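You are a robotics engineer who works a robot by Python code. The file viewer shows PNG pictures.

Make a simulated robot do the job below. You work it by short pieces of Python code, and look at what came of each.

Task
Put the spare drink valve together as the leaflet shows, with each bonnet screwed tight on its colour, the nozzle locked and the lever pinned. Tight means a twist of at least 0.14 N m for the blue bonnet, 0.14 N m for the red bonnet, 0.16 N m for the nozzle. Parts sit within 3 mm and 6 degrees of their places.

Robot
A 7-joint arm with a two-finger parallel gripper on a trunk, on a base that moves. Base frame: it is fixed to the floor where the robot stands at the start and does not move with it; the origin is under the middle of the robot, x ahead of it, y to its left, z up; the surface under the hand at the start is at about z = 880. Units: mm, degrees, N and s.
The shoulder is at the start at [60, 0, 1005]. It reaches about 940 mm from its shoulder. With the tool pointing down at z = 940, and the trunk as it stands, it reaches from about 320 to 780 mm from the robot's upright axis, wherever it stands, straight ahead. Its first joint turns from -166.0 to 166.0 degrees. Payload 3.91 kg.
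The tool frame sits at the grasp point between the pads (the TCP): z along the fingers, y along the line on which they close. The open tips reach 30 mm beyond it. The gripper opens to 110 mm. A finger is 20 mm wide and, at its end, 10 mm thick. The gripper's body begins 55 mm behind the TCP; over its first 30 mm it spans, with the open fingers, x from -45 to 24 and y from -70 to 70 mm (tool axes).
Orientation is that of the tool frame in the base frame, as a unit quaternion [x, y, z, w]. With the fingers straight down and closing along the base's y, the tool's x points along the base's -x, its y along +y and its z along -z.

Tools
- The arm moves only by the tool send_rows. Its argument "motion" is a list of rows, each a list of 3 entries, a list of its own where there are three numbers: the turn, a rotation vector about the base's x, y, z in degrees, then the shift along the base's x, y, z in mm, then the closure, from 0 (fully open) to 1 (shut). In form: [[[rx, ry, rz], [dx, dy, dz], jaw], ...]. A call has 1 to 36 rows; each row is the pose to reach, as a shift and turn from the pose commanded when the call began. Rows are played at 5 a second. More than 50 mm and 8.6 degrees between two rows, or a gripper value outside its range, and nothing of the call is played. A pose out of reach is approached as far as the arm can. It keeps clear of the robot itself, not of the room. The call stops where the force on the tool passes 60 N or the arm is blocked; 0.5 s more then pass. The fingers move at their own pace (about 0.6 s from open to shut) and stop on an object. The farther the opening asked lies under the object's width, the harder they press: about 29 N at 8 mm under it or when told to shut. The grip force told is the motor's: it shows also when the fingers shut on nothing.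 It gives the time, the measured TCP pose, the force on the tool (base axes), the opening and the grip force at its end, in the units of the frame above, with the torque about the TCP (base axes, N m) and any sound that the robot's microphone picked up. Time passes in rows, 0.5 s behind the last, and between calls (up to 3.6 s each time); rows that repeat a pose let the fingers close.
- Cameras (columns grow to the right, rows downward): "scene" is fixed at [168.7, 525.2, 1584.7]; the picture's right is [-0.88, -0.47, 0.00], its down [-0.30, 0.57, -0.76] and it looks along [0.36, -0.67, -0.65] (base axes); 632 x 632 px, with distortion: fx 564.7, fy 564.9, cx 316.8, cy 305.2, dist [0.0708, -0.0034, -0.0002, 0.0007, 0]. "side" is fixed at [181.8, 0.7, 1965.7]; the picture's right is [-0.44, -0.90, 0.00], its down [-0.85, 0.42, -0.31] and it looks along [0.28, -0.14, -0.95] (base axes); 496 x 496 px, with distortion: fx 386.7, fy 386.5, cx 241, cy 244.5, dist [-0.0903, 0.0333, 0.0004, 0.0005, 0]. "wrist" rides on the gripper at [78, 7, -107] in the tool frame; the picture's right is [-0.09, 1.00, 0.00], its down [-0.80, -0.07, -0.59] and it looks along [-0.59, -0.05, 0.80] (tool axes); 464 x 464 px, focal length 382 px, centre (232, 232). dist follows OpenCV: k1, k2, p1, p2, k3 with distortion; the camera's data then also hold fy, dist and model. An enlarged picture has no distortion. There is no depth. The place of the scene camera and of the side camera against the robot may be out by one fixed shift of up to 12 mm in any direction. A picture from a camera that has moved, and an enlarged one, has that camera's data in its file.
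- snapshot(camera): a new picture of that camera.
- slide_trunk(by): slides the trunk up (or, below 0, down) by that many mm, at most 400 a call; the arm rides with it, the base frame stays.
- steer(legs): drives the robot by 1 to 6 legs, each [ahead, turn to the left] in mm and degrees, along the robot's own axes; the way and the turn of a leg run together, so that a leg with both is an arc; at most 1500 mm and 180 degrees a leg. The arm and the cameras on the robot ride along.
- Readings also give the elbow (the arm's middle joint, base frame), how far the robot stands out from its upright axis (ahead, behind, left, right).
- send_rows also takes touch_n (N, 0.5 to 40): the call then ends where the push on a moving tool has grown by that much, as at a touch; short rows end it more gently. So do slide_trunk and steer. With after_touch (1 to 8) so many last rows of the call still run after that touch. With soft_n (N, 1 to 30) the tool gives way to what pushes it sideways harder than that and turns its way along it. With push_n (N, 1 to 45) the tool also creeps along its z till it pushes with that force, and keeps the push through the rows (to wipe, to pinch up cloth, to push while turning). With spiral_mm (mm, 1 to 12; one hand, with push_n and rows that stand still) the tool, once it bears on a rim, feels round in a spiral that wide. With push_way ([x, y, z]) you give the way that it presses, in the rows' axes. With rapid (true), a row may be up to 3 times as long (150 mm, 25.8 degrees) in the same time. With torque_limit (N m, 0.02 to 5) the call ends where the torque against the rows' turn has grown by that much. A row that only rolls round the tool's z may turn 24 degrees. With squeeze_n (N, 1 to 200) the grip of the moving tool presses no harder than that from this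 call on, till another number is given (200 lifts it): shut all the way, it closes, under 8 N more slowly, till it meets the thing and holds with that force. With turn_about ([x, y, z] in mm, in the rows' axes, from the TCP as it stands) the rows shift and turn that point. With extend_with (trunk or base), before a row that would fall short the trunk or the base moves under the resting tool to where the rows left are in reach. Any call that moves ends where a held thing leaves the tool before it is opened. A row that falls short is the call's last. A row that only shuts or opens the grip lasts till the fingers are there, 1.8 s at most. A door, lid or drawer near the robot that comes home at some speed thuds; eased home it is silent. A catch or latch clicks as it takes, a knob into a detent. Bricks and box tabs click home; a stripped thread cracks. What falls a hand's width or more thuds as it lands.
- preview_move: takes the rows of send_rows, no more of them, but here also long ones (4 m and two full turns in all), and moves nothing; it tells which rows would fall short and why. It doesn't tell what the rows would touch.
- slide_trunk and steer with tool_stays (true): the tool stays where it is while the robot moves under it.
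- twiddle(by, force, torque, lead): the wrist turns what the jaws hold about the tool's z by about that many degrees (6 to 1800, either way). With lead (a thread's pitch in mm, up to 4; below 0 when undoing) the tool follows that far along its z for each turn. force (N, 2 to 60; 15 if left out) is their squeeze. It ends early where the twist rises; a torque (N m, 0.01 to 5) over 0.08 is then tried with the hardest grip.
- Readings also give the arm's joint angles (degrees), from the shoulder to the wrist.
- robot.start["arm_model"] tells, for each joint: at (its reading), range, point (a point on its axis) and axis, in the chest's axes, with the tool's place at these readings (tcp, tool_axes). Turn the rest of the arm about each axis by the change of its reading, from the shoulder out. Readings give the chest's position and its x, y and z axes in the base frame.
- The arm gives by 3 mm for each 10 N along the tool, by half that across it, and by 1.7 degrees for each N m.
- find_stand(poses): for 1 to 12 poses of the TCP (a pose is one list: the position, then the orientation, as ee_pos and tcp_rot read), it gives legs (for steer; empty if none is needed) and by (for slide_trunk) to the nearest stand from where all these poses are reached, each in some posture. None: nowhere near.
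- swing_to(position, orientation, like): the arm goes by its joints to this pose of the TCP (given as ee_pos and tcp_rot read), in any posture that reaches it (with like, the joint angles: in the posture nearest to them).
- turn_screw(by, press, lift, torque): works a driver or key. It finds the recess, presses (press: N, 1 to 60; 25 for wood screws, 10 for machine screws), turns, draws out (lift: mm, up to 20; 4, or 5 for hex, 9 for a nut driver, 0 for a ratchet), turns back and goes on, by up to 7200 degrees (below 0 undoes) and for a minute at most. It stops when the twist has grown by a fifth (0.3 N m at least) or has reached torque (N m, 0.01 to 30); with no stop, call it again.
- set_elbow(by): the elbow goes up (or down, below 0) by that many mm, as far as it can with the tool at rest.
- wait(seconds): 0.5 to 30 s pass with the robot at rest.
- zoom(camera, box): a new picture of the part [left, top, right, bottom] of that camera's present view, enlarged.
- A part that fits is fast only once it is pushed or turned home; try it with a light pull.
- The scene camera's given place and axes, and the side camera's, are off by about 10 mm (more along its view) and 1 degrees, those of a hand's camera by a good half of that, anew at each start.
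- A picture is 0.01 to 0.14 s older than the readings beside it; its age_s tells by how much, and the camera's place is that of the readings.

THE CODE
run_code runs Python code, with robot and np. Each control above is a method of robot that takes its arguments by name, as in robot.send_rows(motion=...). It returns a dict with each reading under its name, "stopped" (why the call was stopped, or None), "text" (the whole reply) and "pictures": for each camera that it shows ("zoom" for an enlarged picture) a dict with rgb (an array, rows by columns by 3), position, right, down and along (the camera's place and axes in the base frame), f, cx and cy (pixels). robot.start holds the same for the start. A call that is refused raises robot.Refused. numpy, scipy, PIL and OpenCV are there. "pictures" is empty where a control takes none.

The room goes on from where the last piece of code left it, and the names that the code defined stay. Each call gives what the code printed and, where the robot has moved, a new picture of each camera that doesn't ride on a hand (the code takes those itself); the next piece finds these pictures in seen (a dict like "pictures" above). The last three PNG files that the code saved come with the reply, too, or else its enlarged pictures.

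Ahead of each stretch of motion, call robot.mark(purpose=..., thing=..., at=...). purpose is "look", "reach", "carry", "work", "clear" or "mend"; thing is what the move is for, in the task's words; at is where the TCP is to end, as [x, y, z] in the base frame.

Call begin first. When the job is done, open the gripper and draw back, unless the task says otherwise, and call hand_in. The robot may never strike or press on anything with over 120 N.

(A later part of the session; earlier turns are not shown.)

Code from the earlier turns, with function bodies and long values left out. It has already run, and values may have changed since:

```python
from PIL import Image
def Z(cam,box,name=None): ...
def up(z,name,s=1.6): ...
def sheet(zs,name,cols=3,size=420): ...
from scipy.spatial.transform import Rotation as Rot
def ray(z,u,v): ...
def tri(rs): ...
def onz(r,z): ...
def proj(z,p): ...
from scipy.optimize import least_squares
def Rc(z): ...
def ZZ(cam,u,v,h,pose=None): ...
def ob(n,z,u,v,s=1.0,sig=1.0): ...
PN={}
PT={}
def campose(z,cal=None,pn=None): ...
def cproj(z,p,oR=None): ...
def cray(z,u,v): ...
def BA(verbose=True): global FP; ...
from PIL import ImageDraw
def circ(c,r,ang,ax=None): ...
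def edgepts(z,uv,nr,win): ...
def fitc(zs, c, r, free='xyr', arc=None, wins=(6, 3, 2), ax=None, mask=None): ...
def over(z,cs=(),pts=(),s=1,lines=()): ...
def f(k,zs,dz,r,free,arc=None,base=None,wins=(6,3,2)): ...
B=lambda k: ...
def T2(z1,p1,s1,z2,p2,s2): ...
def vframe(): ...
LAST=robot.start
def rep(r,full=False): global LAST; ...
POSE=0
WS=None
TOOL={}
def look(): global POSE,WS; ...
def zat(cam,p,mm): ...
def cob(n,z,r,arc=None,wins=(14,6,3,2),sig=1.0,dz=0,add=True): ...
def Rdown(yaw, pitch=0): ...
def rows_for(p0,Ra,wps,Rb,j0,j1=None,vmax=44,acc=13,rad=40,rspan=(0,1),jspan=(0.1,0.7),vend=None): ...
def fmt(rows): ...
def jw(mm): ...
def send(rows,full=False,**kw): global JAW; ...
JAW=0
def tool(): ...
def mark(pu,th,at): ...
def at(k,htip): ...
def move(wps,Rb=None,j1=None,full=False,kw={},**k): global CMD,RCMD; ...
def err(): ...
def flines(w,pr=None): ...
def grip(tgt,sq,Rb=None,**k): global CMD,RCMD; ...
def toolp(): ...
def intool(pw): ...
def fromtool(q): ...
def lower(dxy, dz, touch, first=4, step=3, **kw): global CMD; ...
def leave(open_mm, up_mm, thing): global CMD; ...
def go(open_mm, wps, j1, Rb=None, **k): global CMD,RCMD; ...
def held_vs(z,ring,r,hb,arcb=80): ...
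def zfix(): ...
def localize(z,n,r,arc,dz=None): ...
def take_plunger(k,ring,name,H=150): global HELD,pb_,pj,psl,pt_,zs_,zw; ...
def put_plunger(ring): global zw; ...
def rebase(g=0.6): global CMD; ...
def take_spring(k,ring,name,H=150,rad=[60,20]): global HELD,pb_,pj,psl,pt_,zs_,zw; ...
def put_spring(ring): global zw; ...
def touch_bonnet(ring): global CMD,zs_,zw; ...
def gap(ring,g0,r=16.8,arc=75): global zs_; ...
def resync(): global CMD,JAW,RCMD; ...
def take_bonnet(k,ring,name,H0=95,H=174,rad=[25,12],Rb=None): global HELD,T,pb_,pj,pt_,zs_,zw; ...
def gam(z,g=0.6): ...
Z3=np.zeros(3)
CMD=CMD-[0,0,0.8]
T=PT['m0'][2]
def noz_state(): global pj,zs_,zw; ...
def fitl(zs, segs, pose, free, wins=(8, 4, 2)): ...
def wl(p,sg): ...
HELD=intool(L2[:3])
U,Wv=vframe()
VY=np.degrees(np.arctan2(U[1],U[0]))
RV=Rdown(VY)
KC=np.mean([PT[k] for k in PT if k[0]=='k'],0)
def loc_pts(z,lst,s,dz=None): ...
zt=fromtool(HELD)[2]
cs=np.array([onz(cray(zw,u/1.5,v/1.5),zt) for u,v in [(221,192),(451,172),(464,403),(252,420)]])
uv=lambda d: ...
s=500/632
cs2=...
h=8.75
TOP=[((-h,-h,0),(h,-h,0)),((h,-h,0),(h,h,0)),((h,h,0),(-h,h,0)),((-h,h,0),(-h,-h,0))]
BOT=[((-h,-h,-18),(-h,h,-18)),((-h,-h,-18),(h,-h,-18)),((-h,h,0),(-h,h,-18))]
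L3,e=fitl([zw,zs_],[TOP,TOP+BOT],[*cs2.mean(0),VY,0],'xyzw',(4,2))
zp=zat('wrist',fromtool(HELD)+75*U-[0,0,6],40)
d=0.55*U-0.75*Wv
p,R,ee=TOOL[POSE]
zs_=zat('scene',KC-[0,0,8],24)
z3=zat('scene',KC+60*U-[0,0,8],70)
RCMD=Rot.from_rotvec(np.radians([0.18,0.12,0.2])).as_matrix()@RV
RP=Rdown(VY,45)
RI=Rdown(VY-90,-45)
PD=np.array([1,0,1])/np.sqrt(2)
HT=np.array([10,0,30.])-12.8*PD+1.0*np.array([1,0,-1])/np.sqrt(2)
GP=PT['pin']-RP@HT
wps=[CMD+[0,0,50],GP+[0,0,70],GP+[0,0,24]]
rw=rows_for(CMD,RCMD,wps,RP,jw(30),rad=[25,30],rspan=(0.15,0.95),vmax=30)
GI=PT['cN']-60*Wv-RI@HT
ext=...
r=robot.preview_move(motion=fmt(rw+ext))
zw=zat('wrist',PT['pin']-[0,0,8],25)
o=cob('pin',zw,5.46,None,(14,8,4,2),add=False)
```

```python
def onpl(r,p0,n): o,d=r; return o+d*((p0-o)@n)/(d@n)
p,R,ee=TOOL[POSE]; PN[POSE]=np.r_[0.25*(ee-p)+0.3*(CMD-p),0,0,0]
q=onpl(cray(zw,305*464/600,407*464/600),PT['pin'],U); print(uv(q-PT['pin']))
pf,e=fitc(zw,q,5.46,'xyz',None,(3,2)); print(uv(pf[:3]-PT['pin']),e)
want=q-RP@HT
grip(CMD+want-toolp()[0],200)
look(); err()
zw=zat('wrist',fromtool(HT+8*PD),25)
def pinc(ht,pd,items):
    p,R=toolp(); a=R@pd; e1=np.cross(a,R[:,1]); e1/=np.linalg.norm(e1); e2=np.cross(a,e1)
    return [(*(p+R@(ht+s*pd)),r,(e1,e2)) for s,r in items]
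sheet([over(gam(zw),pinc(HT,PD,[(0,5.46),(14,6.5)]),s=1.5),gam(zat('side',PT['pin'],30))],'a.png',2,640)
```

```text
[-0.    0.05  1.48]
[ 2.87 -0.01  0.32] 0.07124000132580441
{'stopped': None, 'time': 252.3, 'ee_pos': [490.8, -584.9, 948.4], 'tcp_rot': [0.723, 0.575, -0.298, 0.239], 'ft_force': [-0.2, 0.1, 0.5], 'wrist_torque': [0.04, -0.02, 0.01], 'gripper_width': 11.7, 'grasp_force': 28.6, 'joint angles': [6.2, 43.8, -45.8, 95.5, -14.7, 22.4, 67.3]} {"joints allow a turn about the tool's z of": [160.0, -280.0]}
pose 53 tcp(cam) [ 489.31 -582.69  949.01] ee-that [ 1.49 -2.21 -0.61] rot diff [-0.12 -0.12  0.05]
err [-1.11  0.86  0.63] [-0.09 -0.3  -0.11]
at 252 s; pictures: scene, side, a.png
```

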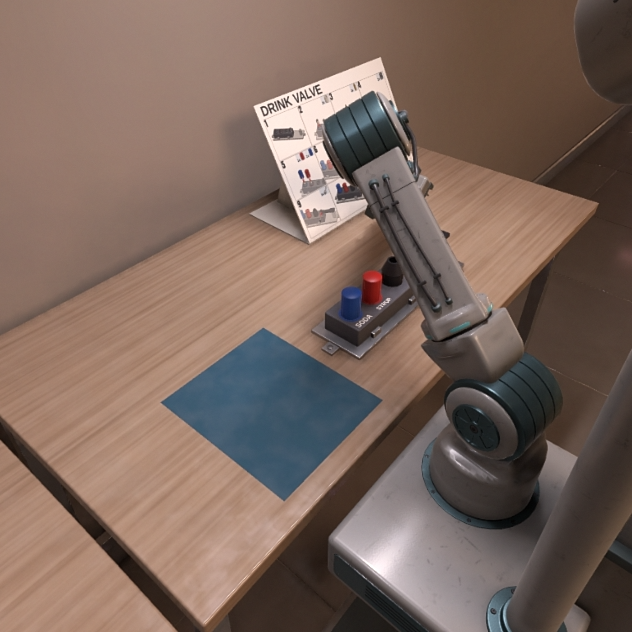

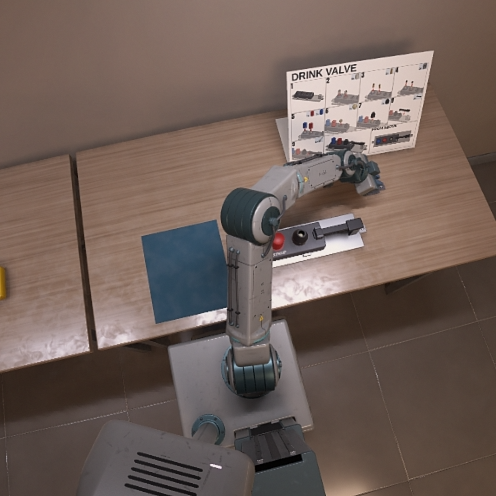

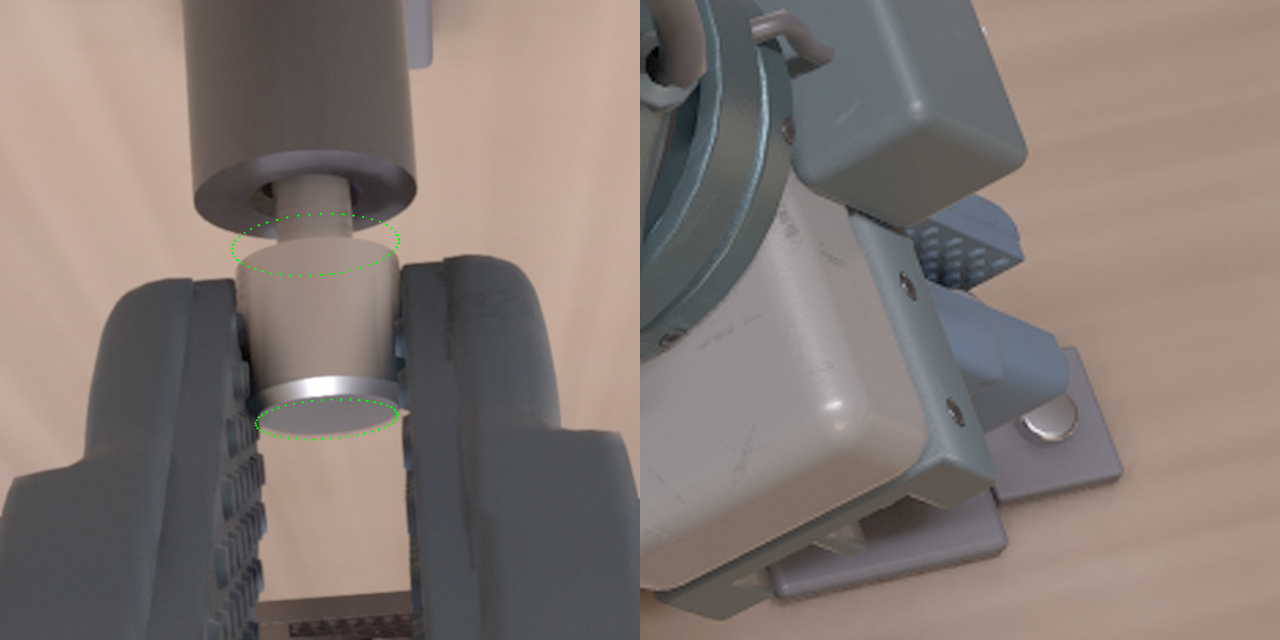

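```python
rebase(0.4); RCMD=Rot.from_rotvec(np.radians([-0.04,-0.22,-0.08])).as_matrix()@RP
GI=PT['cN']-64*Wv-RI@HT
wps=[CMD+[0,0,95],np.r_[GI[:2]-10*Wv[:2],T+150],GI]
rw=rows_for(CMD,RCMD,wps,RI,JAW,rad=[45,40],rspan=(0.11,0.97),vmax=30,acc=8)
print(len(rw),np.degrees(Rot.from_matrix(RI@RCMD.T).as_rotvec()))
import itertools
def box(xs,ys,zs): return np.array(list(itertools.product(np.linspace(*xs,3),np.linspace(*ys,5),np.linspace(*zs,3))))
HAND=np.concatenate([box((-10,10),(-22,22),(-55,30)),box((-50,26),(-70,70),(-130,-55)),box((65,110),(-15,30),(-140,-92)),box((-55,55),(-55,55),(-255,-130)),[HT+s*PD for s in(20,35,52)]])
def clear(P_):
    u=(P_-PT['rB'])@U; w=(P_-PT['rB'])@Wv; hh=P_[:,2]-T
    db=lambda u0,u1,w1,h1:np.linalg.norm([np.maximum(np.maximum(u0-u,u-u1),0),np.maximum(np.abs(w)-w1,0),np.maximum(hh-h1,0)],axis=0).min()
    a=np.array([656.7,-402.2,879.6]); n=-Wv*0.872+np.array([0,0,0.49])
    return [db(-20,150,21,95),db(165,315,17,73),db(-30,198,40,48),hh.min(),((P_-a)@n).min()]
for rv,d,j in rw:
    R_=Rot.from_rotvec(np.radians(rv)).as_matrix()@RCMD; print(CMD+d,R_[:,2],np.array(clear(CMD+d+HAND@R_.T)))
print(robot.preview_move(motion=fmt(rw))['text'])
```

```text
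30 [ 52.31 -82.77 -69.06]
[ 490.15 -583.47  951.24] [-0.15 -0.69 -0.71] [103.8   40.99  76.93   4.23  90.93]
[ 490.15 -583.47  958.38] [-0.15 -0.69 -0.71] [103.93  44.75  79.8   11.37  94.43]
[ 490.15 -583.47  969.99] [-0.15 -0.69 -0.71] [105.13  52.37  85.54  22.98 100.11]
[ 490.15 -583.47  986.06] [-0.15 -0.69 -0.71] [108.84  64.91  92.37  39.05 107.99]
[ 490.09 -583.38 1002.8 ] [-0.15 -0.69 -0.71] [115.03  79.28 101.75  55.78 116.29]
[ 488.33 -580.83 1019.18] [-0.15 -0.68 -0.72] [122.66  93.   112.35  72.02 126.66]
[ 483.08 -573.19 1032.89] [-0.15 -0.66 -0.73] [125.94 103.46 121.1   85.49 140.14]
[ 474.62 -560.91 1040.12] [-0.14 -0.64 -0.76] [122.85 106.07 125.71  92.5  154.62]
[ 465.19 -547.21 1041.52] [-0.13 -0.61 -0.78] [117.21  91.77 128.41  93.84 168.  ]
[ 455.71 -533.44 1040.78] [-0.11 -0.57 -0.82] [113.65  77.17 132.53  93.34 181.18]
[ 446.23 -519.66 1040.01] [-0.08 -0.53 -0.85] [113.45  64.44 139.32  93.29 189.35]
[ 436.74 -505.89 1039.24] [-0.04 -0.48 -0.88] [116.38  55.08 133.14  93.83 196.28]
[ 427.26 -492.11 1038.48] [ 0.   -0.43 -0.9 ] [121.89  50.47 118.99  95.05 203.15]
[ 417.78 -478.34 1037.71] [ 0.05 -0.38 -0.92] [115.16  45.74 106.17  97.   210.1 ]
[ 408.3  -464.56 1036.94] [ 0.11 -0.33 -0.94] [108.67  41.79  95.14  99.66 217.29]
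[ 398.81 -450.79 1036.17] [ 0.18 -0.28 -0.94] [104.76  39.25  86.38 102.96 224.85]
[ 389.33 -437.01 1035.41] [ 0.25 -0.24 -0.94] [103.11  38.4   80.21 106.76 232.89]
[ 379.85 -423.24 1034.64] [ 0.32 -0.21 -0.92] [ 90.46  39.41  76.42 110.91 241.48]
[ 370.37 -409.47 1033.87] [ 0.39 -0.18 -0.9 ] [ 78.8   42.3   74.82 115.21 250.63]
[ 360.88 -395.69 1033.11] [ 0.45 -0.17 -0.88] [ 69.08  46.46  73.31 117.79 260.32]
[ 351.4  -381.92 1032.34] [ 0.51 -0.15 -0.85] [ 62.2   50.46  72.6  118.1  270.5 ]
[ 341.92 -368.14 1031.57] [ 0.56 -0.15 -0.82] [ 58.96  54.06  75.51 118.64 281.06]
[ 332.58 -354.41 1029.75] [ 0.6  -0.15 -0.78] [ 55.01  56.09  78.92 118.21 291.23]
[ 324.69 -341.85 1022.38] [ 0.64 -0.15 -0.76] [ 46.43  53.09  76.84 112.17 297.35]
[ 321.02 -334.28 1008.2 ] [ 0.66 -0.15 -0.73] [ 36.99  43.18  65.09  99.14 295.58]
[ 321.63 -332.49  991.65] [ 0.68 -0.15 -0.72] [ 31.62  29.53  50.16  83.4  287.75]
[ 323.67 -332.92  976.17] [ 0.69 -0.16 -0.71] [ 31.25  16.84  35.42  68.31 278.58]
[ 325.14 -333.26  965.11] [ 0.69 -0.16 -0.71] [ 30.9   11.71  24.44  57.3  271.87]
[ 326.02 -333.46  958.47] [ 0.69 -0.16 -0.71] [ 30.69  10.8   17.81  50.66 267.83]
[ 326.32 -333.52  956.26] [ 0.69 -0.16 -0.71] [ 30.62  10.5   15.59  48.45 266.48]
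every row is in reach
at 252 s; pictures: scene, side
```

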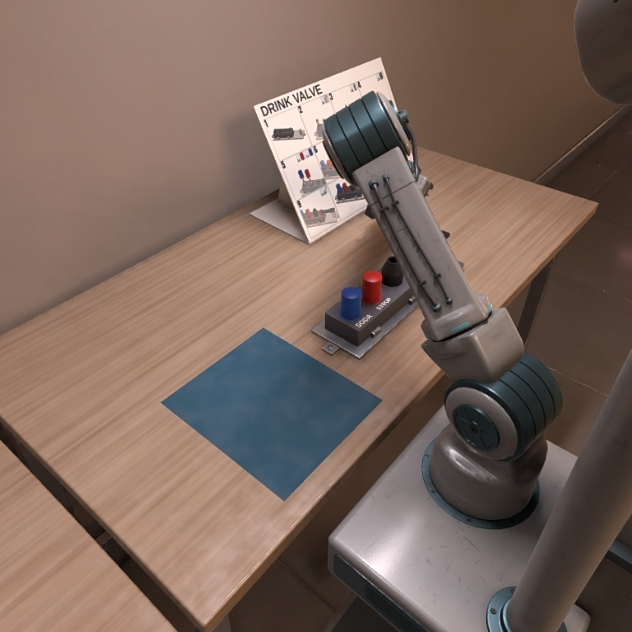

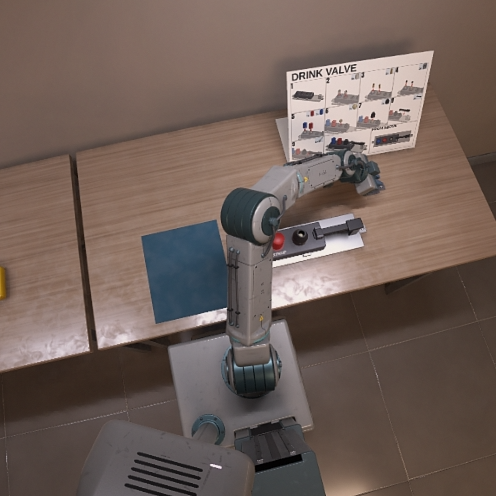

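```python
mark('carry','pin',GI+51*Wv)
r=send(rw,True); CMD=GI.copy(); RCMD=RI
look(); err()
zw=zat('wrist',PT['cN']-28*Wv,45); zs_=zat('scene',PT['cN']-22*Wv,42); zd_=zat('side',PT['cN']-22*Wv,42)
pc=pinc(HT,PD,[(0,5.46),(12.5,6.5),(48,3)])
sheet([over(gam(zw),pc,pts=[PT['kN1'],PT['kN2'],PT['cN']],s=1.5),over(gam(zs_),pc,pts=[PT['cN']]),gam(zd_),WS],'a.png',2,696)
```

```text
time: 258.8
ee_pos: [327.4, -334.6, 955.8]
tcp_rot: [0.918, -0.1, 0.381, 0.044]
ft_force: [0.6, 0.3, 0.2]
wrist_torque: [0.03, 0.06, 0.02]
gripper_width: 11.7
grasp_force: 29.3
joint angles: [23.0, 6.2, -54.4, 145.2, 75.1, 50.8, 41.8]
elbow: [211.3, -88.3, 1382.1]
joints allow a turn about the tool's z of: [130.0, -210.0]
trunk travel left (down, up): [-450.0, 160.0]
robot x, y, heading: [116.3, -13.9, -12.8]
stands out: [303.0, 258.0, 258.0, 325.0]
chest position: [119.6, -13.2, 1005.6]
chest axes: [[0.9746, -0.224, -0.0001], [0.224, 0.9746, 0.0001], [0.0001, -0.0001, 1.0]]
pose 54 tcp(cam) [ 325.84 -334.27  955.34] ee-that [ 1.56 -0.33  0.46] rot diff [-0.03  0.14 -0.1 ]
err [-0.48 -0.74 -0.92] [-0.31  0.09  0.14]
at 259 s; pictures: scene, side, a.png
```

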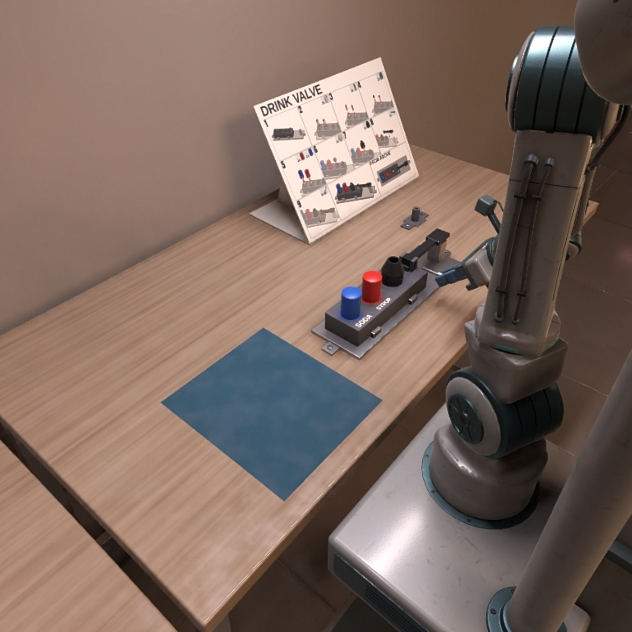

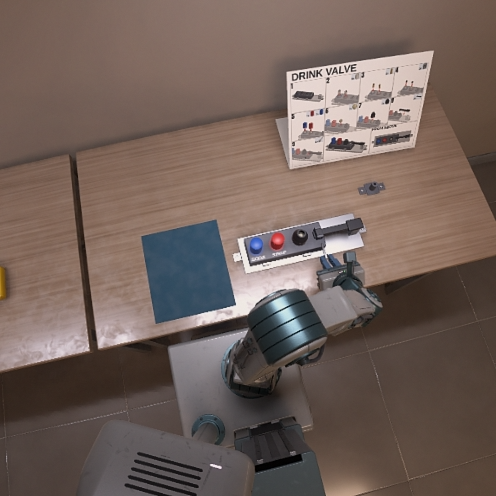

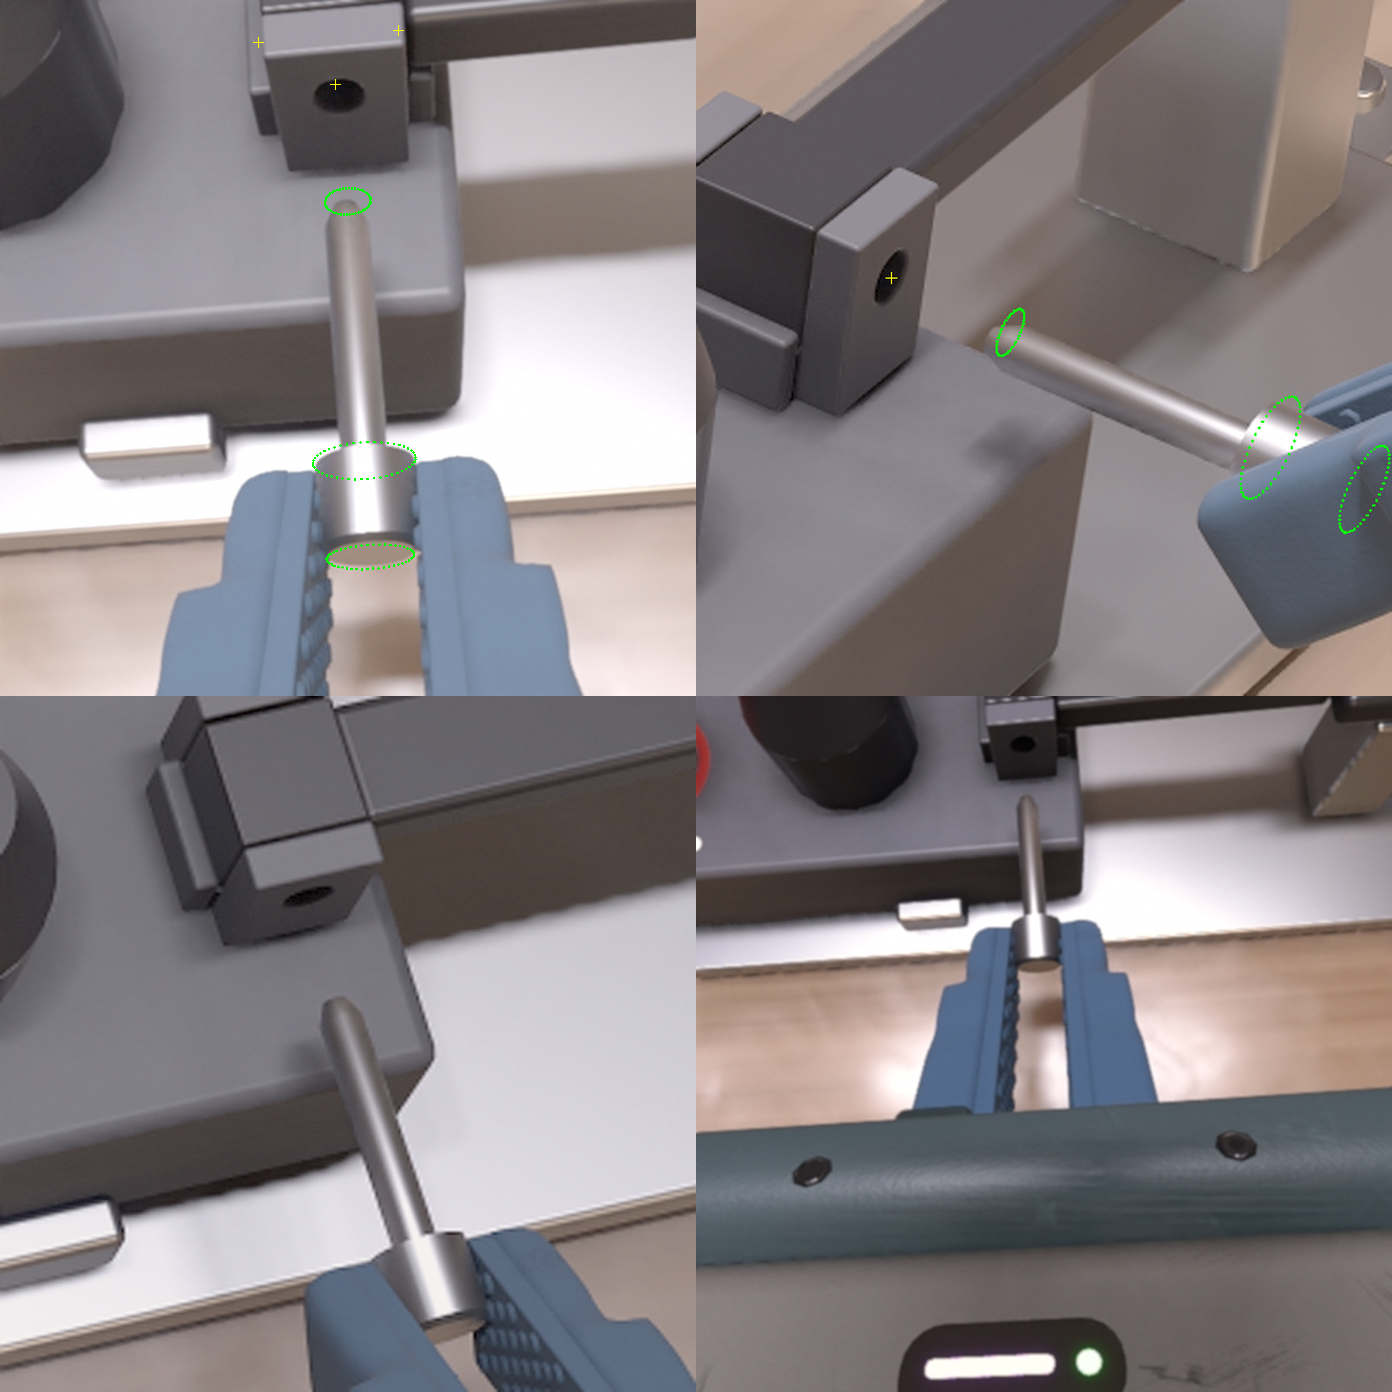

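```python
ZV=np.array([0,0,1.])
def reg_hole(z,wins=(14,6,3,2)):
    z=dict(z); 
    for win in wins:
        ang=np.linspace(0,2*np.pi,60,endpoint=False); uv_=cproj(z,circ(PT['cN'],3.55,ang,(U,ZV))); tg=cproj(z,circ(PT['cN'],3.55,ang+.01,(U,ZV)))-uv_
        nr=np.stack([tg[:,1],-tg[:,0]],1); nr/=np.linalg.norm(nr,axis=1)[:,None]; e,w=edgepts(z,uv_,nr,win)
        s=least_squares(lambda x:np.sum((uv_+x[:2]-e)*nr,1)+x[2],np.zeros(3),loss='cauchy'); z['cx']+=s.x[0]; z['cy']+=s.x[1]
    return z
def pin_sil(z,x,ss):
    o,_=campose(z); a=Wv+x[2]*U+x[3]*ZV; C_=PT['cN']+x[0]*U+x[1]*ZV+ss[:,None]*a
    n=np.cross(a,C_-o); n/=np.linalg.norm(n,axis=1)[:,None]
    return cproj(z,np.concatenate([C_+x[4]*n,C_-x[4]*n]))
def fit_pin(zs,ss,x0,wins=(10,5,3,2)):
    x=np.array(x0,float)
    for win in wins:
        D=[]
        for z in zs:
            uv_=pin_sil(z,x,ss); tg=pin_sil(z,x,ss+.1)-uv_; nr=np.stack([tg[:,1],-tg[:,0]],1); nr/=np.linalg.norm(nr,axis=1)[:,None]
            e,w=edgepts(z,uv_,nr,win); D.append((z,e,nr,np.minimum(w/np.median(w),1)))
        s=least_squares(lambda x:np.concatenate([w*np.sum((pin_sil(z,x,ss)-e)*nr,1) for z,e,nr,w in D]),x,loss='cauchy',x_scale=[1,1,.03,.03,1]); x=s.x
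    return x,np.mean(np.abs(s.fun))
def show_pin(z,x,ss,s):
    o=over(gam(z),[(*PT['cN'],3.55,(U,ZV))],s=s); im=Image.fromarray(o['rgb']); d=ImageDraw.Draw(im)
    for u,v in pin_sil(z,x,ss[::2])*s: d.ellipse([u-1.3,v-1.3,u+.3,v+.3],fill=(255,0,0))
    return {'rgb':np.array(im)}
loc_pts(zw,[('cN',339,95),('kN1',264,54),('kN2',403,42)],1.5)
Zs=[reg_hole(zw,(3,2)),reg_hole(zs_,(4,2)),reg_hole(zd_,(3,2))]
for a,b in zip(Zs,[zw,zs_,zd_]): print(a['cx']-b['cx'],a['cy']-b['cy'])
ss=np.linspace(-46,-20,40)
x,e=fit_pin(Zs,ss,[-0.5,-1.2,0,0,2.8]); print(x,np.degrees(x[2:4]),e,'tip off',x[:2]-14*x[2:4])
for pair in([0,1],[1,2],[0,2]):
    y,e=fit_pin([Zs[i] for i in pair],ss,x,(3,2)); print(pair,y,np.degrees(y[2:4]),e)
sheet([show_pin(Zs[0],x,ss,1.5),show_pin(Zs[1],x,ss,696/632),show_pin(Zs[2],x,ss,696/496)],'a.png',2,696)
print('tip',uv(tri([cray(Zs[0],346/1.5,206/1.5),cray(Zs[1],(994-696)*632/696,339*632/696),cray(Zs[2],335*496/696,(1002-696)*496/696)])[0]-PT['cN']),'head',uv(fromtool(HT+12.4*PD)-PT['cN']))
up(Z('side',[392,128,412,148]),'b.png',1.2)
```

```text
loc [1.29 0.16 0.53] [0.04 0.06 0.  ]
-0.10078242106175139 0.7711151786048163
-0.7129192489724119 -0.042719534383081736
-0.2552739028740234 0.08351794304883242
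[-0.26 -2.52 -0.01 -0.01  2.99] [-0.64 -0.43] 0.19304813440044147 tip off [-0.11 -2.41]
[0, 1] [-0.24 -2.53 -0.01 -0.01  3.  ] [-0.63 -0.44] 0.19001390841643545
[1, 2] [-0.3  -2.48 -0.01 -0.01  2.97] [-0.68 -0.39] 0.1407303368207659
[0, 2] [-0.24 -2.87 -0.01 -0.01  3.01] [-0.63 -0.81] 0.21261071524181413
tip [ -0.16 -14.64  -2.  ] head [  0.39 -50.68  -0.39]
at 259 s; pictures: a.png, b.png
```

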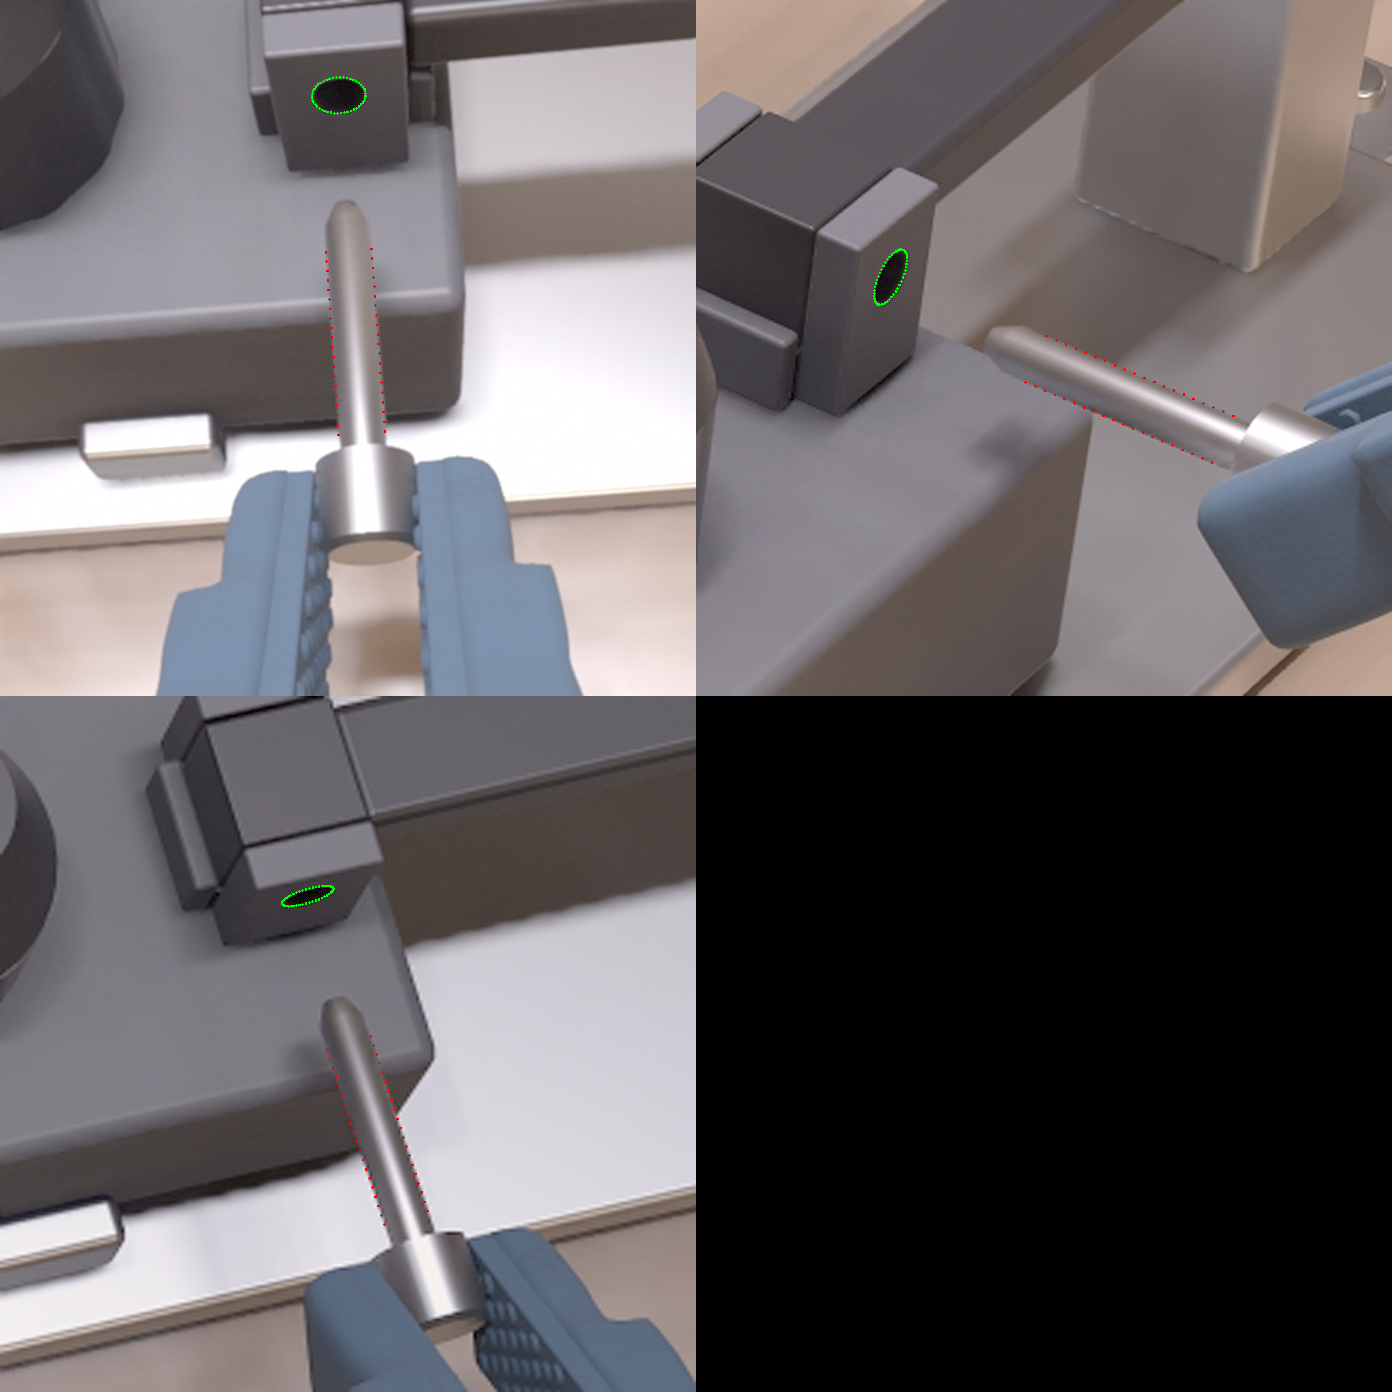

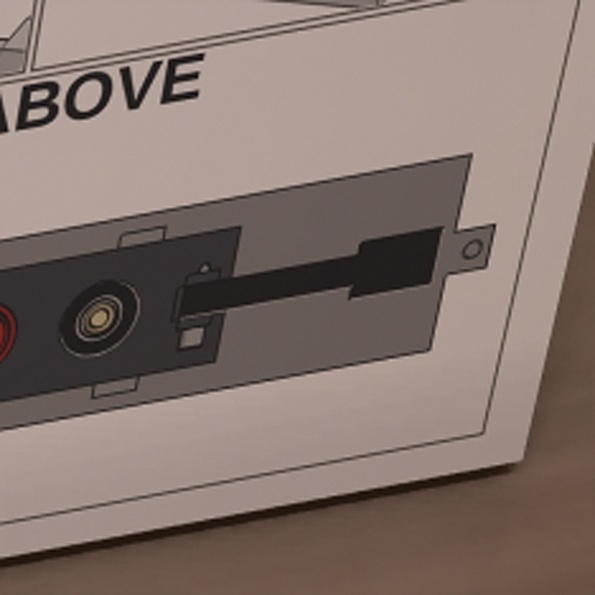

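```python
a=Wv+x[2]*U+x[3]*ZV; a/=np.linalg.norm(a); rv=np.cross(a,Wv); dR=Rot.from_rotvec(rv).as_matrix()
mid=PT['cN']+x[0]*U+x[1]*ZV-33*a; p=toolp()[0]
corr=(PT['cN']-33*Wv)+dR@(p-mid)-p; print(np.degrees(rv),uv(corr))
rows=[(np.degrees(rv)*0.6,corr*0.6+3*Wv,JAW)]+[(np.degrees(rv),corr+s*Wv,JAW) for s in [7,11,14,17,20,23,27,31,35,39,42,45,47.5,49.5,51,52.2]]
mark('work','pin',CMD+corr+50.7*Wv)
r=send(rows,True,touch_n=8); RCMD=dR@RCMD; P_IN=CMD+corr
look(); p,R,ee=TOOL[POSE]; adv=(0.6*p+0.4*ee-P_IN)@Wv; print('advanced',adv); CMD=P_IN+(adv if r['stopped'] else 52.2)*Wv
zw=zat('wrist',PT['cN']+5*Wv,35); zs_=zat('scene',PT['cN']+5*Wv,35); zd_=zat('side',PT['cN']+5*Wv,40)
sheet([gam(zw),gam(zs_),gam(zd_)],'a.png',3,520)
```

```text
[-0.09 -0.42 -0.64] [-0.61 -0.11  1.93]
time: 262.4
ee_pos: [375.5, -344.9, 958.0]
tcp_rot: [0.917, -0.104, 0.383, 0.043]
ft_force: [-3.0, 1.5, -0.9]
wrist_torque: [0.04, 0.05, 0.02]
gripper_width: 11.7
grasp_force: 29.0
joint angles: [18.6, 8.4, -49.7, 142.6, 81.9, 47.7, 45.3]
elbow: [229.7, -93.3, 1375.6]
joints allow a turn about the tool's z of: [120.0, -210.0]
trunk travel left (down, up): [-450.0, 160.0]
robot x, y, heading: [116.3, -13.9, -12.8]
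stands out: [353.0, 258.0, 258.0, 325.0]
chest position: [119.3, -13.0, 1005.6]
chest axes: [[0.9746, -0.2241, 0.0002], [0.2241, 0.9746, 0.0], [-0.0002, 0.0001, 1.0]]
pose 55 tcp(cam) [ 374.82 -344.83  957.86] ee-that [ 0.68 -0.07  0.14] rot diff [-0.02  0.13 -0.14]
advanced 50.19105291979267
at 262 s; pictures: scene, side, a.png
```

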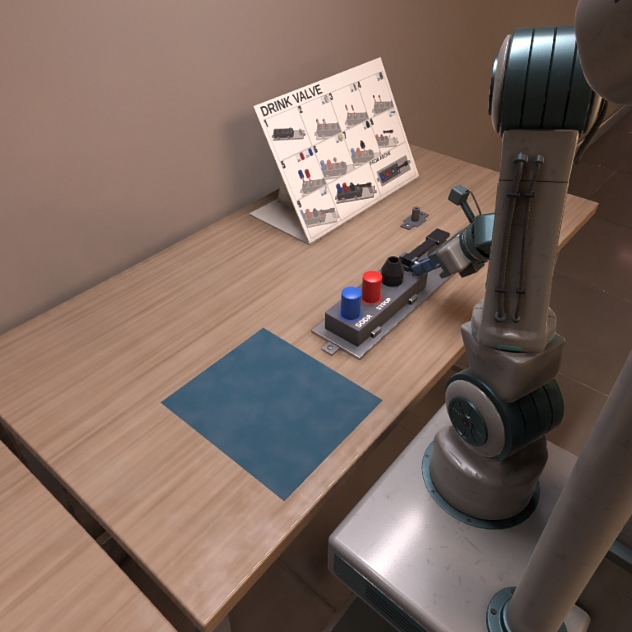

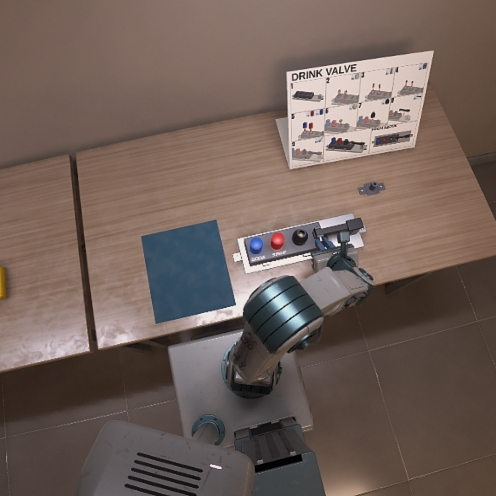

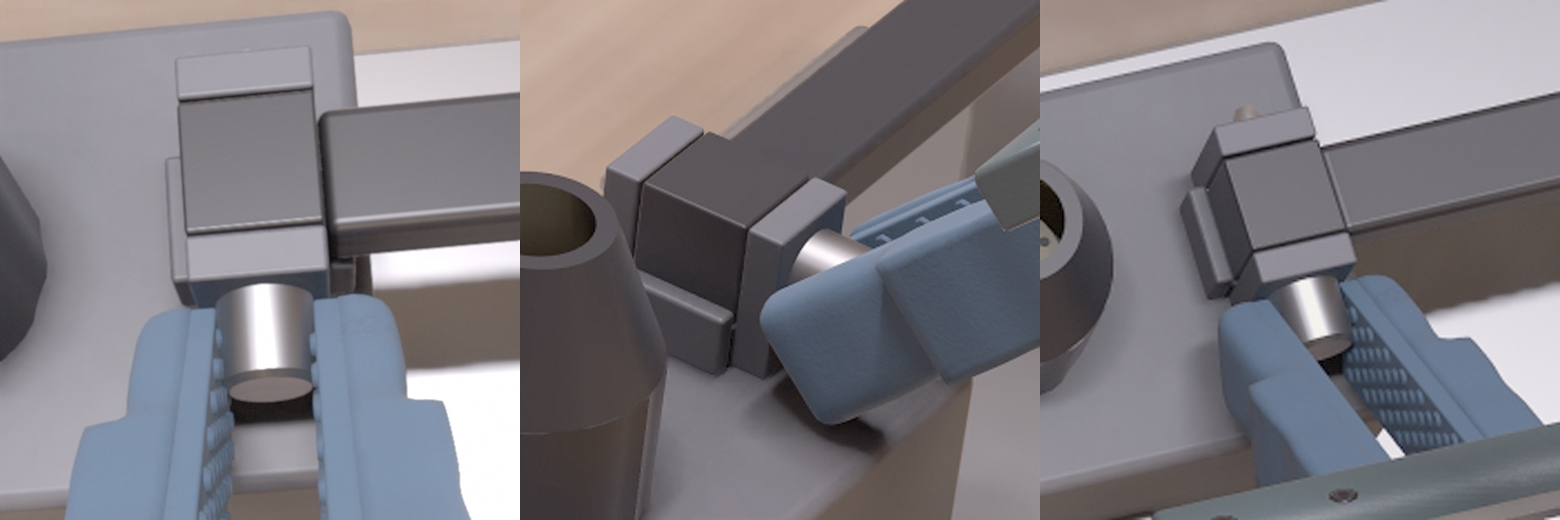

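```python
zw2=zat('wrist',PT['cN']-4*Wv,16); zs2=zat('scene',PT['cN']-3*Wv,16); zd2=zat('side',PT['cN']+10*Wv,28)
loc_pts(zw,[('kN1',189,279),('kN2',328,267),('kF4',175,59),('kF3',310,46)],520/464,dz=0)
pcs=[(*(PT['cN']-s*Wv),r,(U,ZV)) for s,r in[(0,6.3),(12,5.46)]]
sheet([over(gam(zw2),pcs,s=1.5),over(gam(zs2),pcs)],'a.png',2,696)
up(over(gam(zd2),pcs,pts=[PT['cN']+36*Wv]),'b.png',1.4)
```

```text
loc [0 0 0] [0.26 0.12 0.  ]
at 262 s; pictures: a.png, b.png
```

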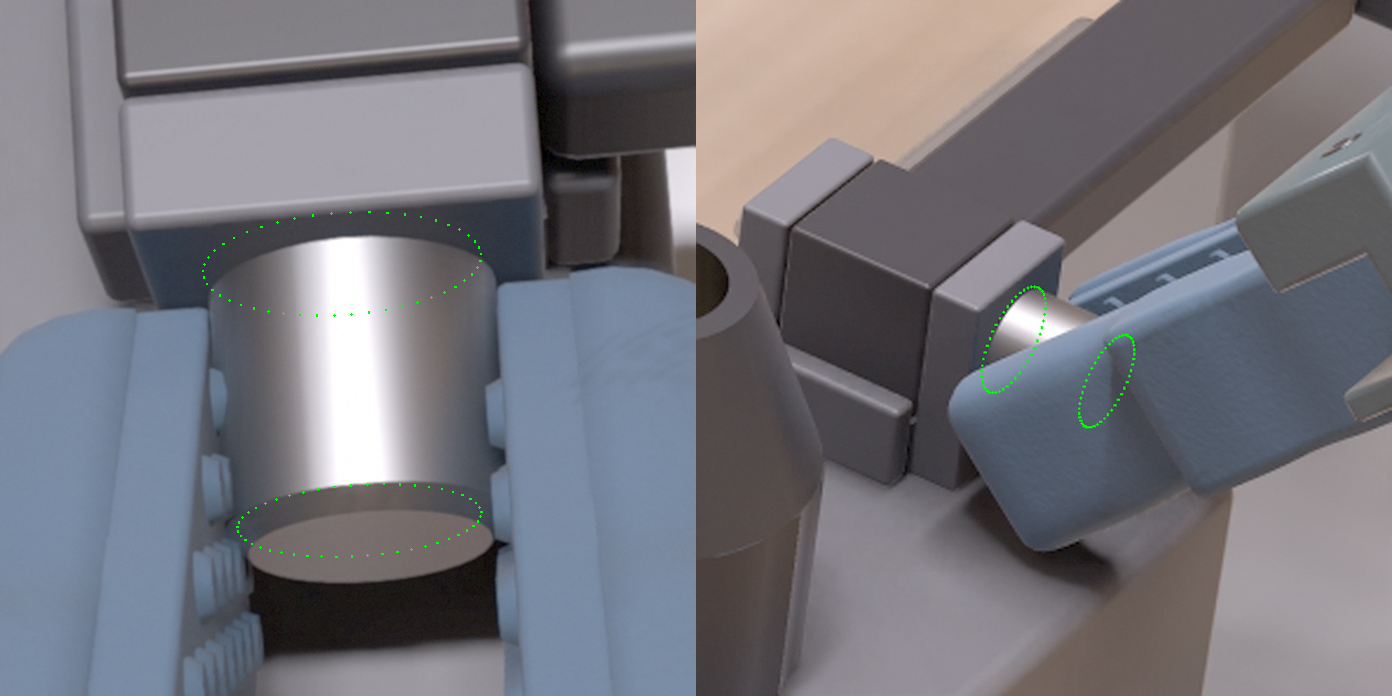

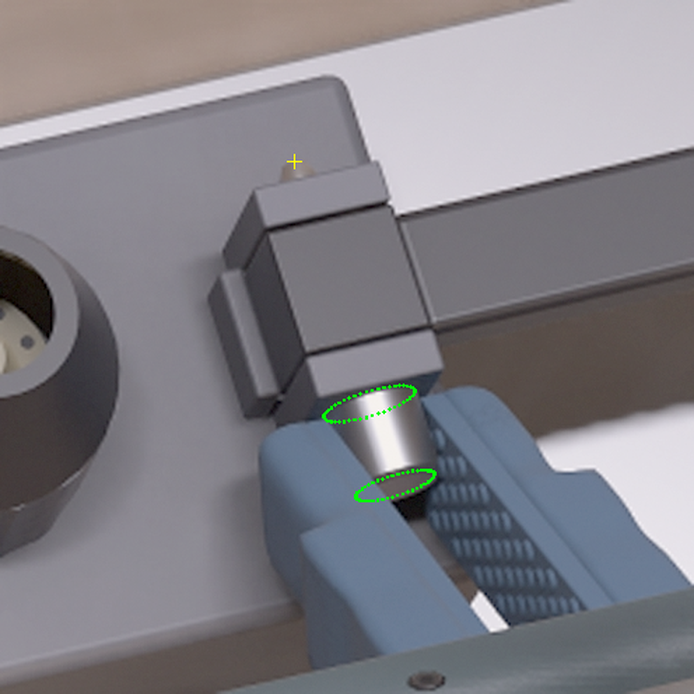

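```python
loc_pts(zw2,[('kN1',125,226),('kN2',541,192),('kN4',121,99),('kN3',531,64)],1.5,dz=0.0)
def fit_head(zs,s0,r,arcs):
    x=np.array([0,s0,0.]); 
    for win in (10,5,3,2):
        D=[]
        for z,arc in zip(zs,arcs):
            ang=np.radians(np.linspace(*arc,40)); c=PT['cN']+x[0]*U+x[1]*Wv+x[2]*ZV
            uv_=cproj(z,circ(c,r,ang,(U,ZV))); tg=cproj(z,circ(c,r,ang+.01,(U,ZV)))-uv_; nr=np.stack([tg[:,1],-tg[:,0]],1); nr/=np.linalg.norm(nr,axis=1)[:,None]
            e,w=edgepts(z,uv_,nr,win); D.append((z,ang,e,nr))
        s=least_squares(lambda x:np.concatenate([np.sum((cproj(z,circ(PT['cN']+x[0]*U+x[1]*Wv+x[2]*ZV,r,ang,(U,ZV)))-e)*nr,1) for z,ang,e,nr in D]),x,loss='cauchy'); x=s.x
    return x
print('underside',fit_head([zw2,zs2,zd2],-0.6,6.4,[(10,170),(70,160),(30,150)]))
print('finger corner',uv(fromtool([10,0,30])-PT['cN']))
zl=Z('scene',[390,158,408,176]); zl2=Z('side',[394,133,404,143]); sheet([gam(zl,.5),gam(zl2,.5)],'a.png',2,640)
```

```text
loc [0.87 0.01 0.  ] [0.07 0.11 0.  ]
underside [ 0.15 -0.16 -0.42]
finger corner [ 0.24 -0.5   0.7 ]
at 262 s; pictures: a.png
```

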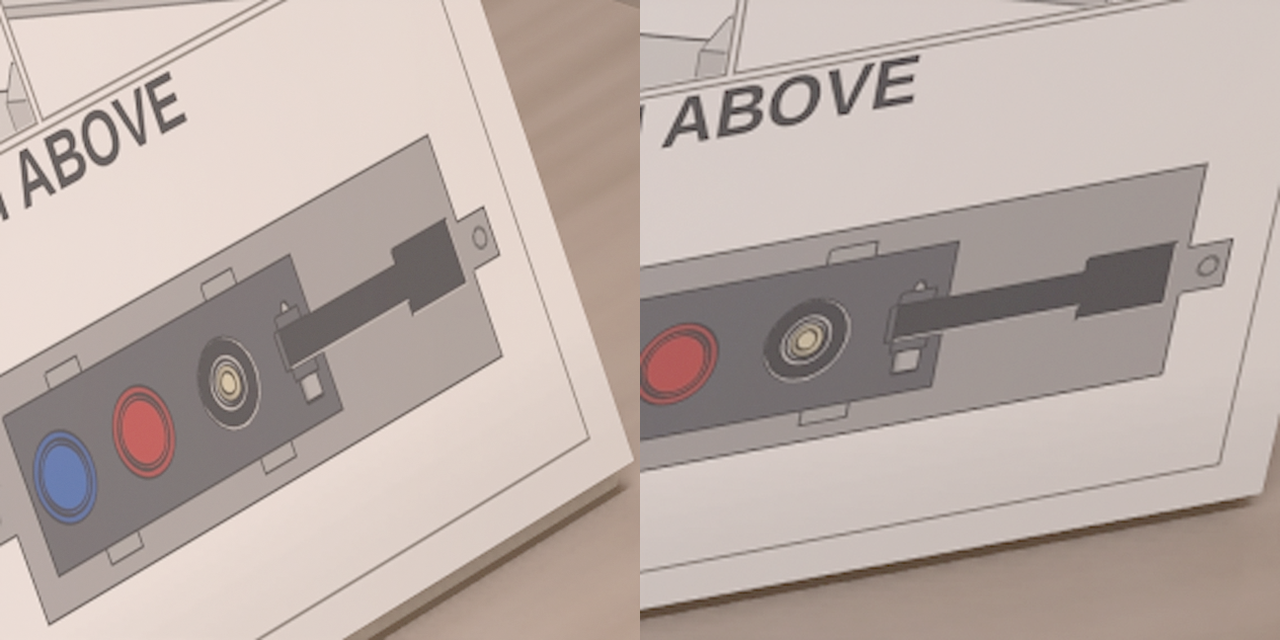

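```python
r=send([(Z3,s*Wv,JAW) for s in (0.9,1.8,1.8,1.8)],True); CMD=CMD+1.8*Wv
look()
zw2=zat('wrist',PT['cN']-4*Wv,16); zs2=zat('scene',PT['cN']-3*Wv,16)
sheet([gam(zw2),gam(zs2)],'a.png',2,696)
```

```text
time: 263.3
ee_pos: [375.6, -344.9, 958.1]
tcp_rot: [0.917, -0.104, 0.382, 0.043]
ft_force: [-5.4, 2.5, -0.4]
mean force: [-6.66, 2.6, -0.4]
wrist_torque: [0.01, 0.11, 0.09]
gripper_width: 11.7
grasp_force: 29.1
joint angles: [18.5, 8.4, -49.6, 142.5, 81.7, 47.6, 45.6]
elbow: [229.7, -93.3, 1375.6]
joints allow a turn about the tool's z of: [120.0, -210.0]
trunk travel left (down, up): [-450.0, 160.0]
robot x, y, heading: [116.2, -13.9, -12.9]
stands out: [353.0, 258.0, 258.0, 325.0]
chest position: [119.4, -13.4, 1005.5]
chest axes: [[0.9745, -0.2244, 0.0007], [0.2244, 0.9745, -0.0001], [-0.0006, 0.0002, 1.0]]
pose 56 tcp(cam) [ 375.68 -344.66  957.42] ee-that [-0.08 -0.24  0.68] rot diff [-0.    0.13 -0.14]
at 263 s; pictures: scene, side, a.png
```

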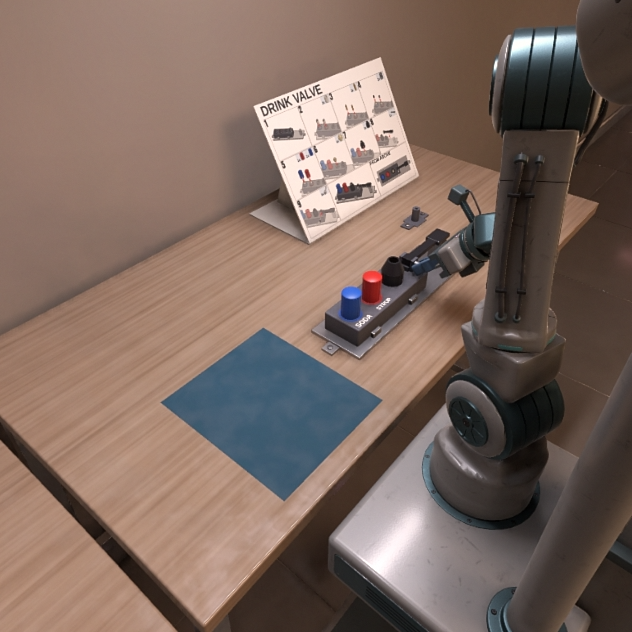

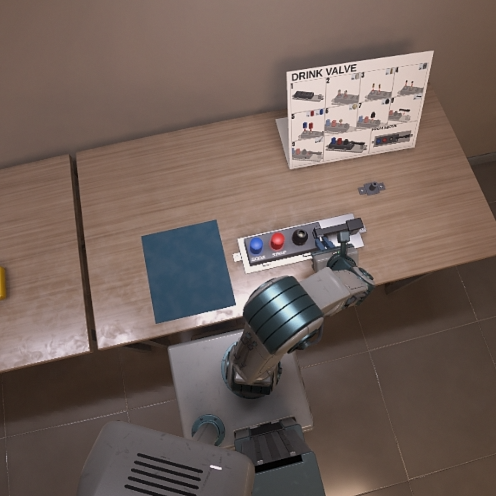

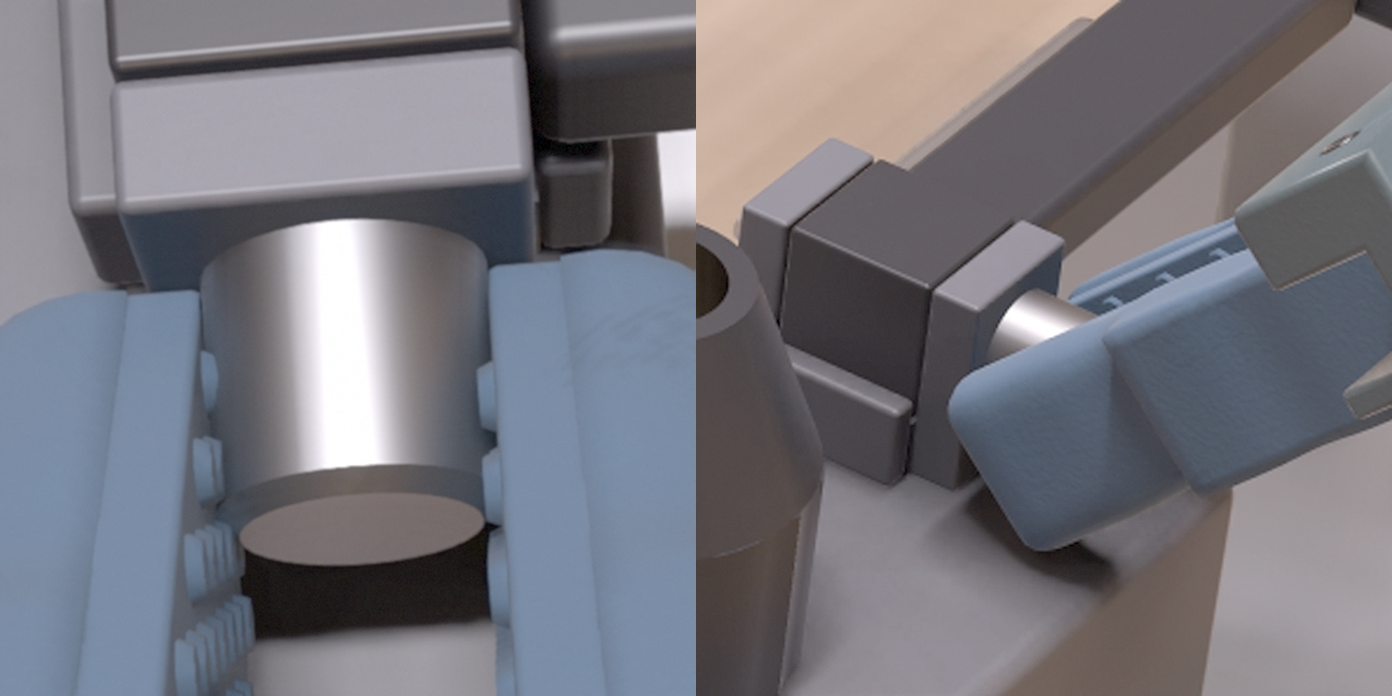

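```python
zsA=zs2
r=send([(Z3,-s*Wv,JAW) for s in (2,4,5.2,5.2,5.2)],True); CMD=CMD-5.2*Wv
look()
zw2=zat('wrist',PT['cN']-4*Wv,16); zs2=zat('scene',PT['cN']-3*Wv,16)
sheet([gam(zw2),gam(zs2)],'a.png',2,696)
```

```text
time: 264.4
ee_pos: [374.6, -344.3, 957.6]
tcp_rot: [0.917, -0.105, 0.382, 0.044]
ft_force: [0.3, -0.2, 0.2]
mean force: [-0.01, 0.38, 0.07]
wrist_torque: [0.02, 0.04, 0.02]
gripper_width: 11.7
grasp_force: 29.0
joint angles: [18.8, 8.3, -49.8, 142.8, 81.9, 47.8, 45.1]
elbow: [226.8, -92.3, 1377.5]
joints allow a turn about the tool's z of: [120.0, -210.0]
trunk travel left (down, up): [-450.0, 160.0]
robot x, y, heading: [116.4, -13.9, -12.8]
stands out: [352.0, 258.0, 258.0, 325.0]
chest position: [120.1, -13.7, 1004.6]
chest axes: [[0.9747, -0.2236, 0.0], [0.2236, 0.9747, 0.0], [0.0, 0.0, 1.0]]
pose 57 tcp(cam) [ 373.98 -344.44  956.54] ee-that [0.62 0.14 1.06] rot diff [ 0.03 -0.18 -0.01]
at 264 s; pictures: scene, side, a.png
```

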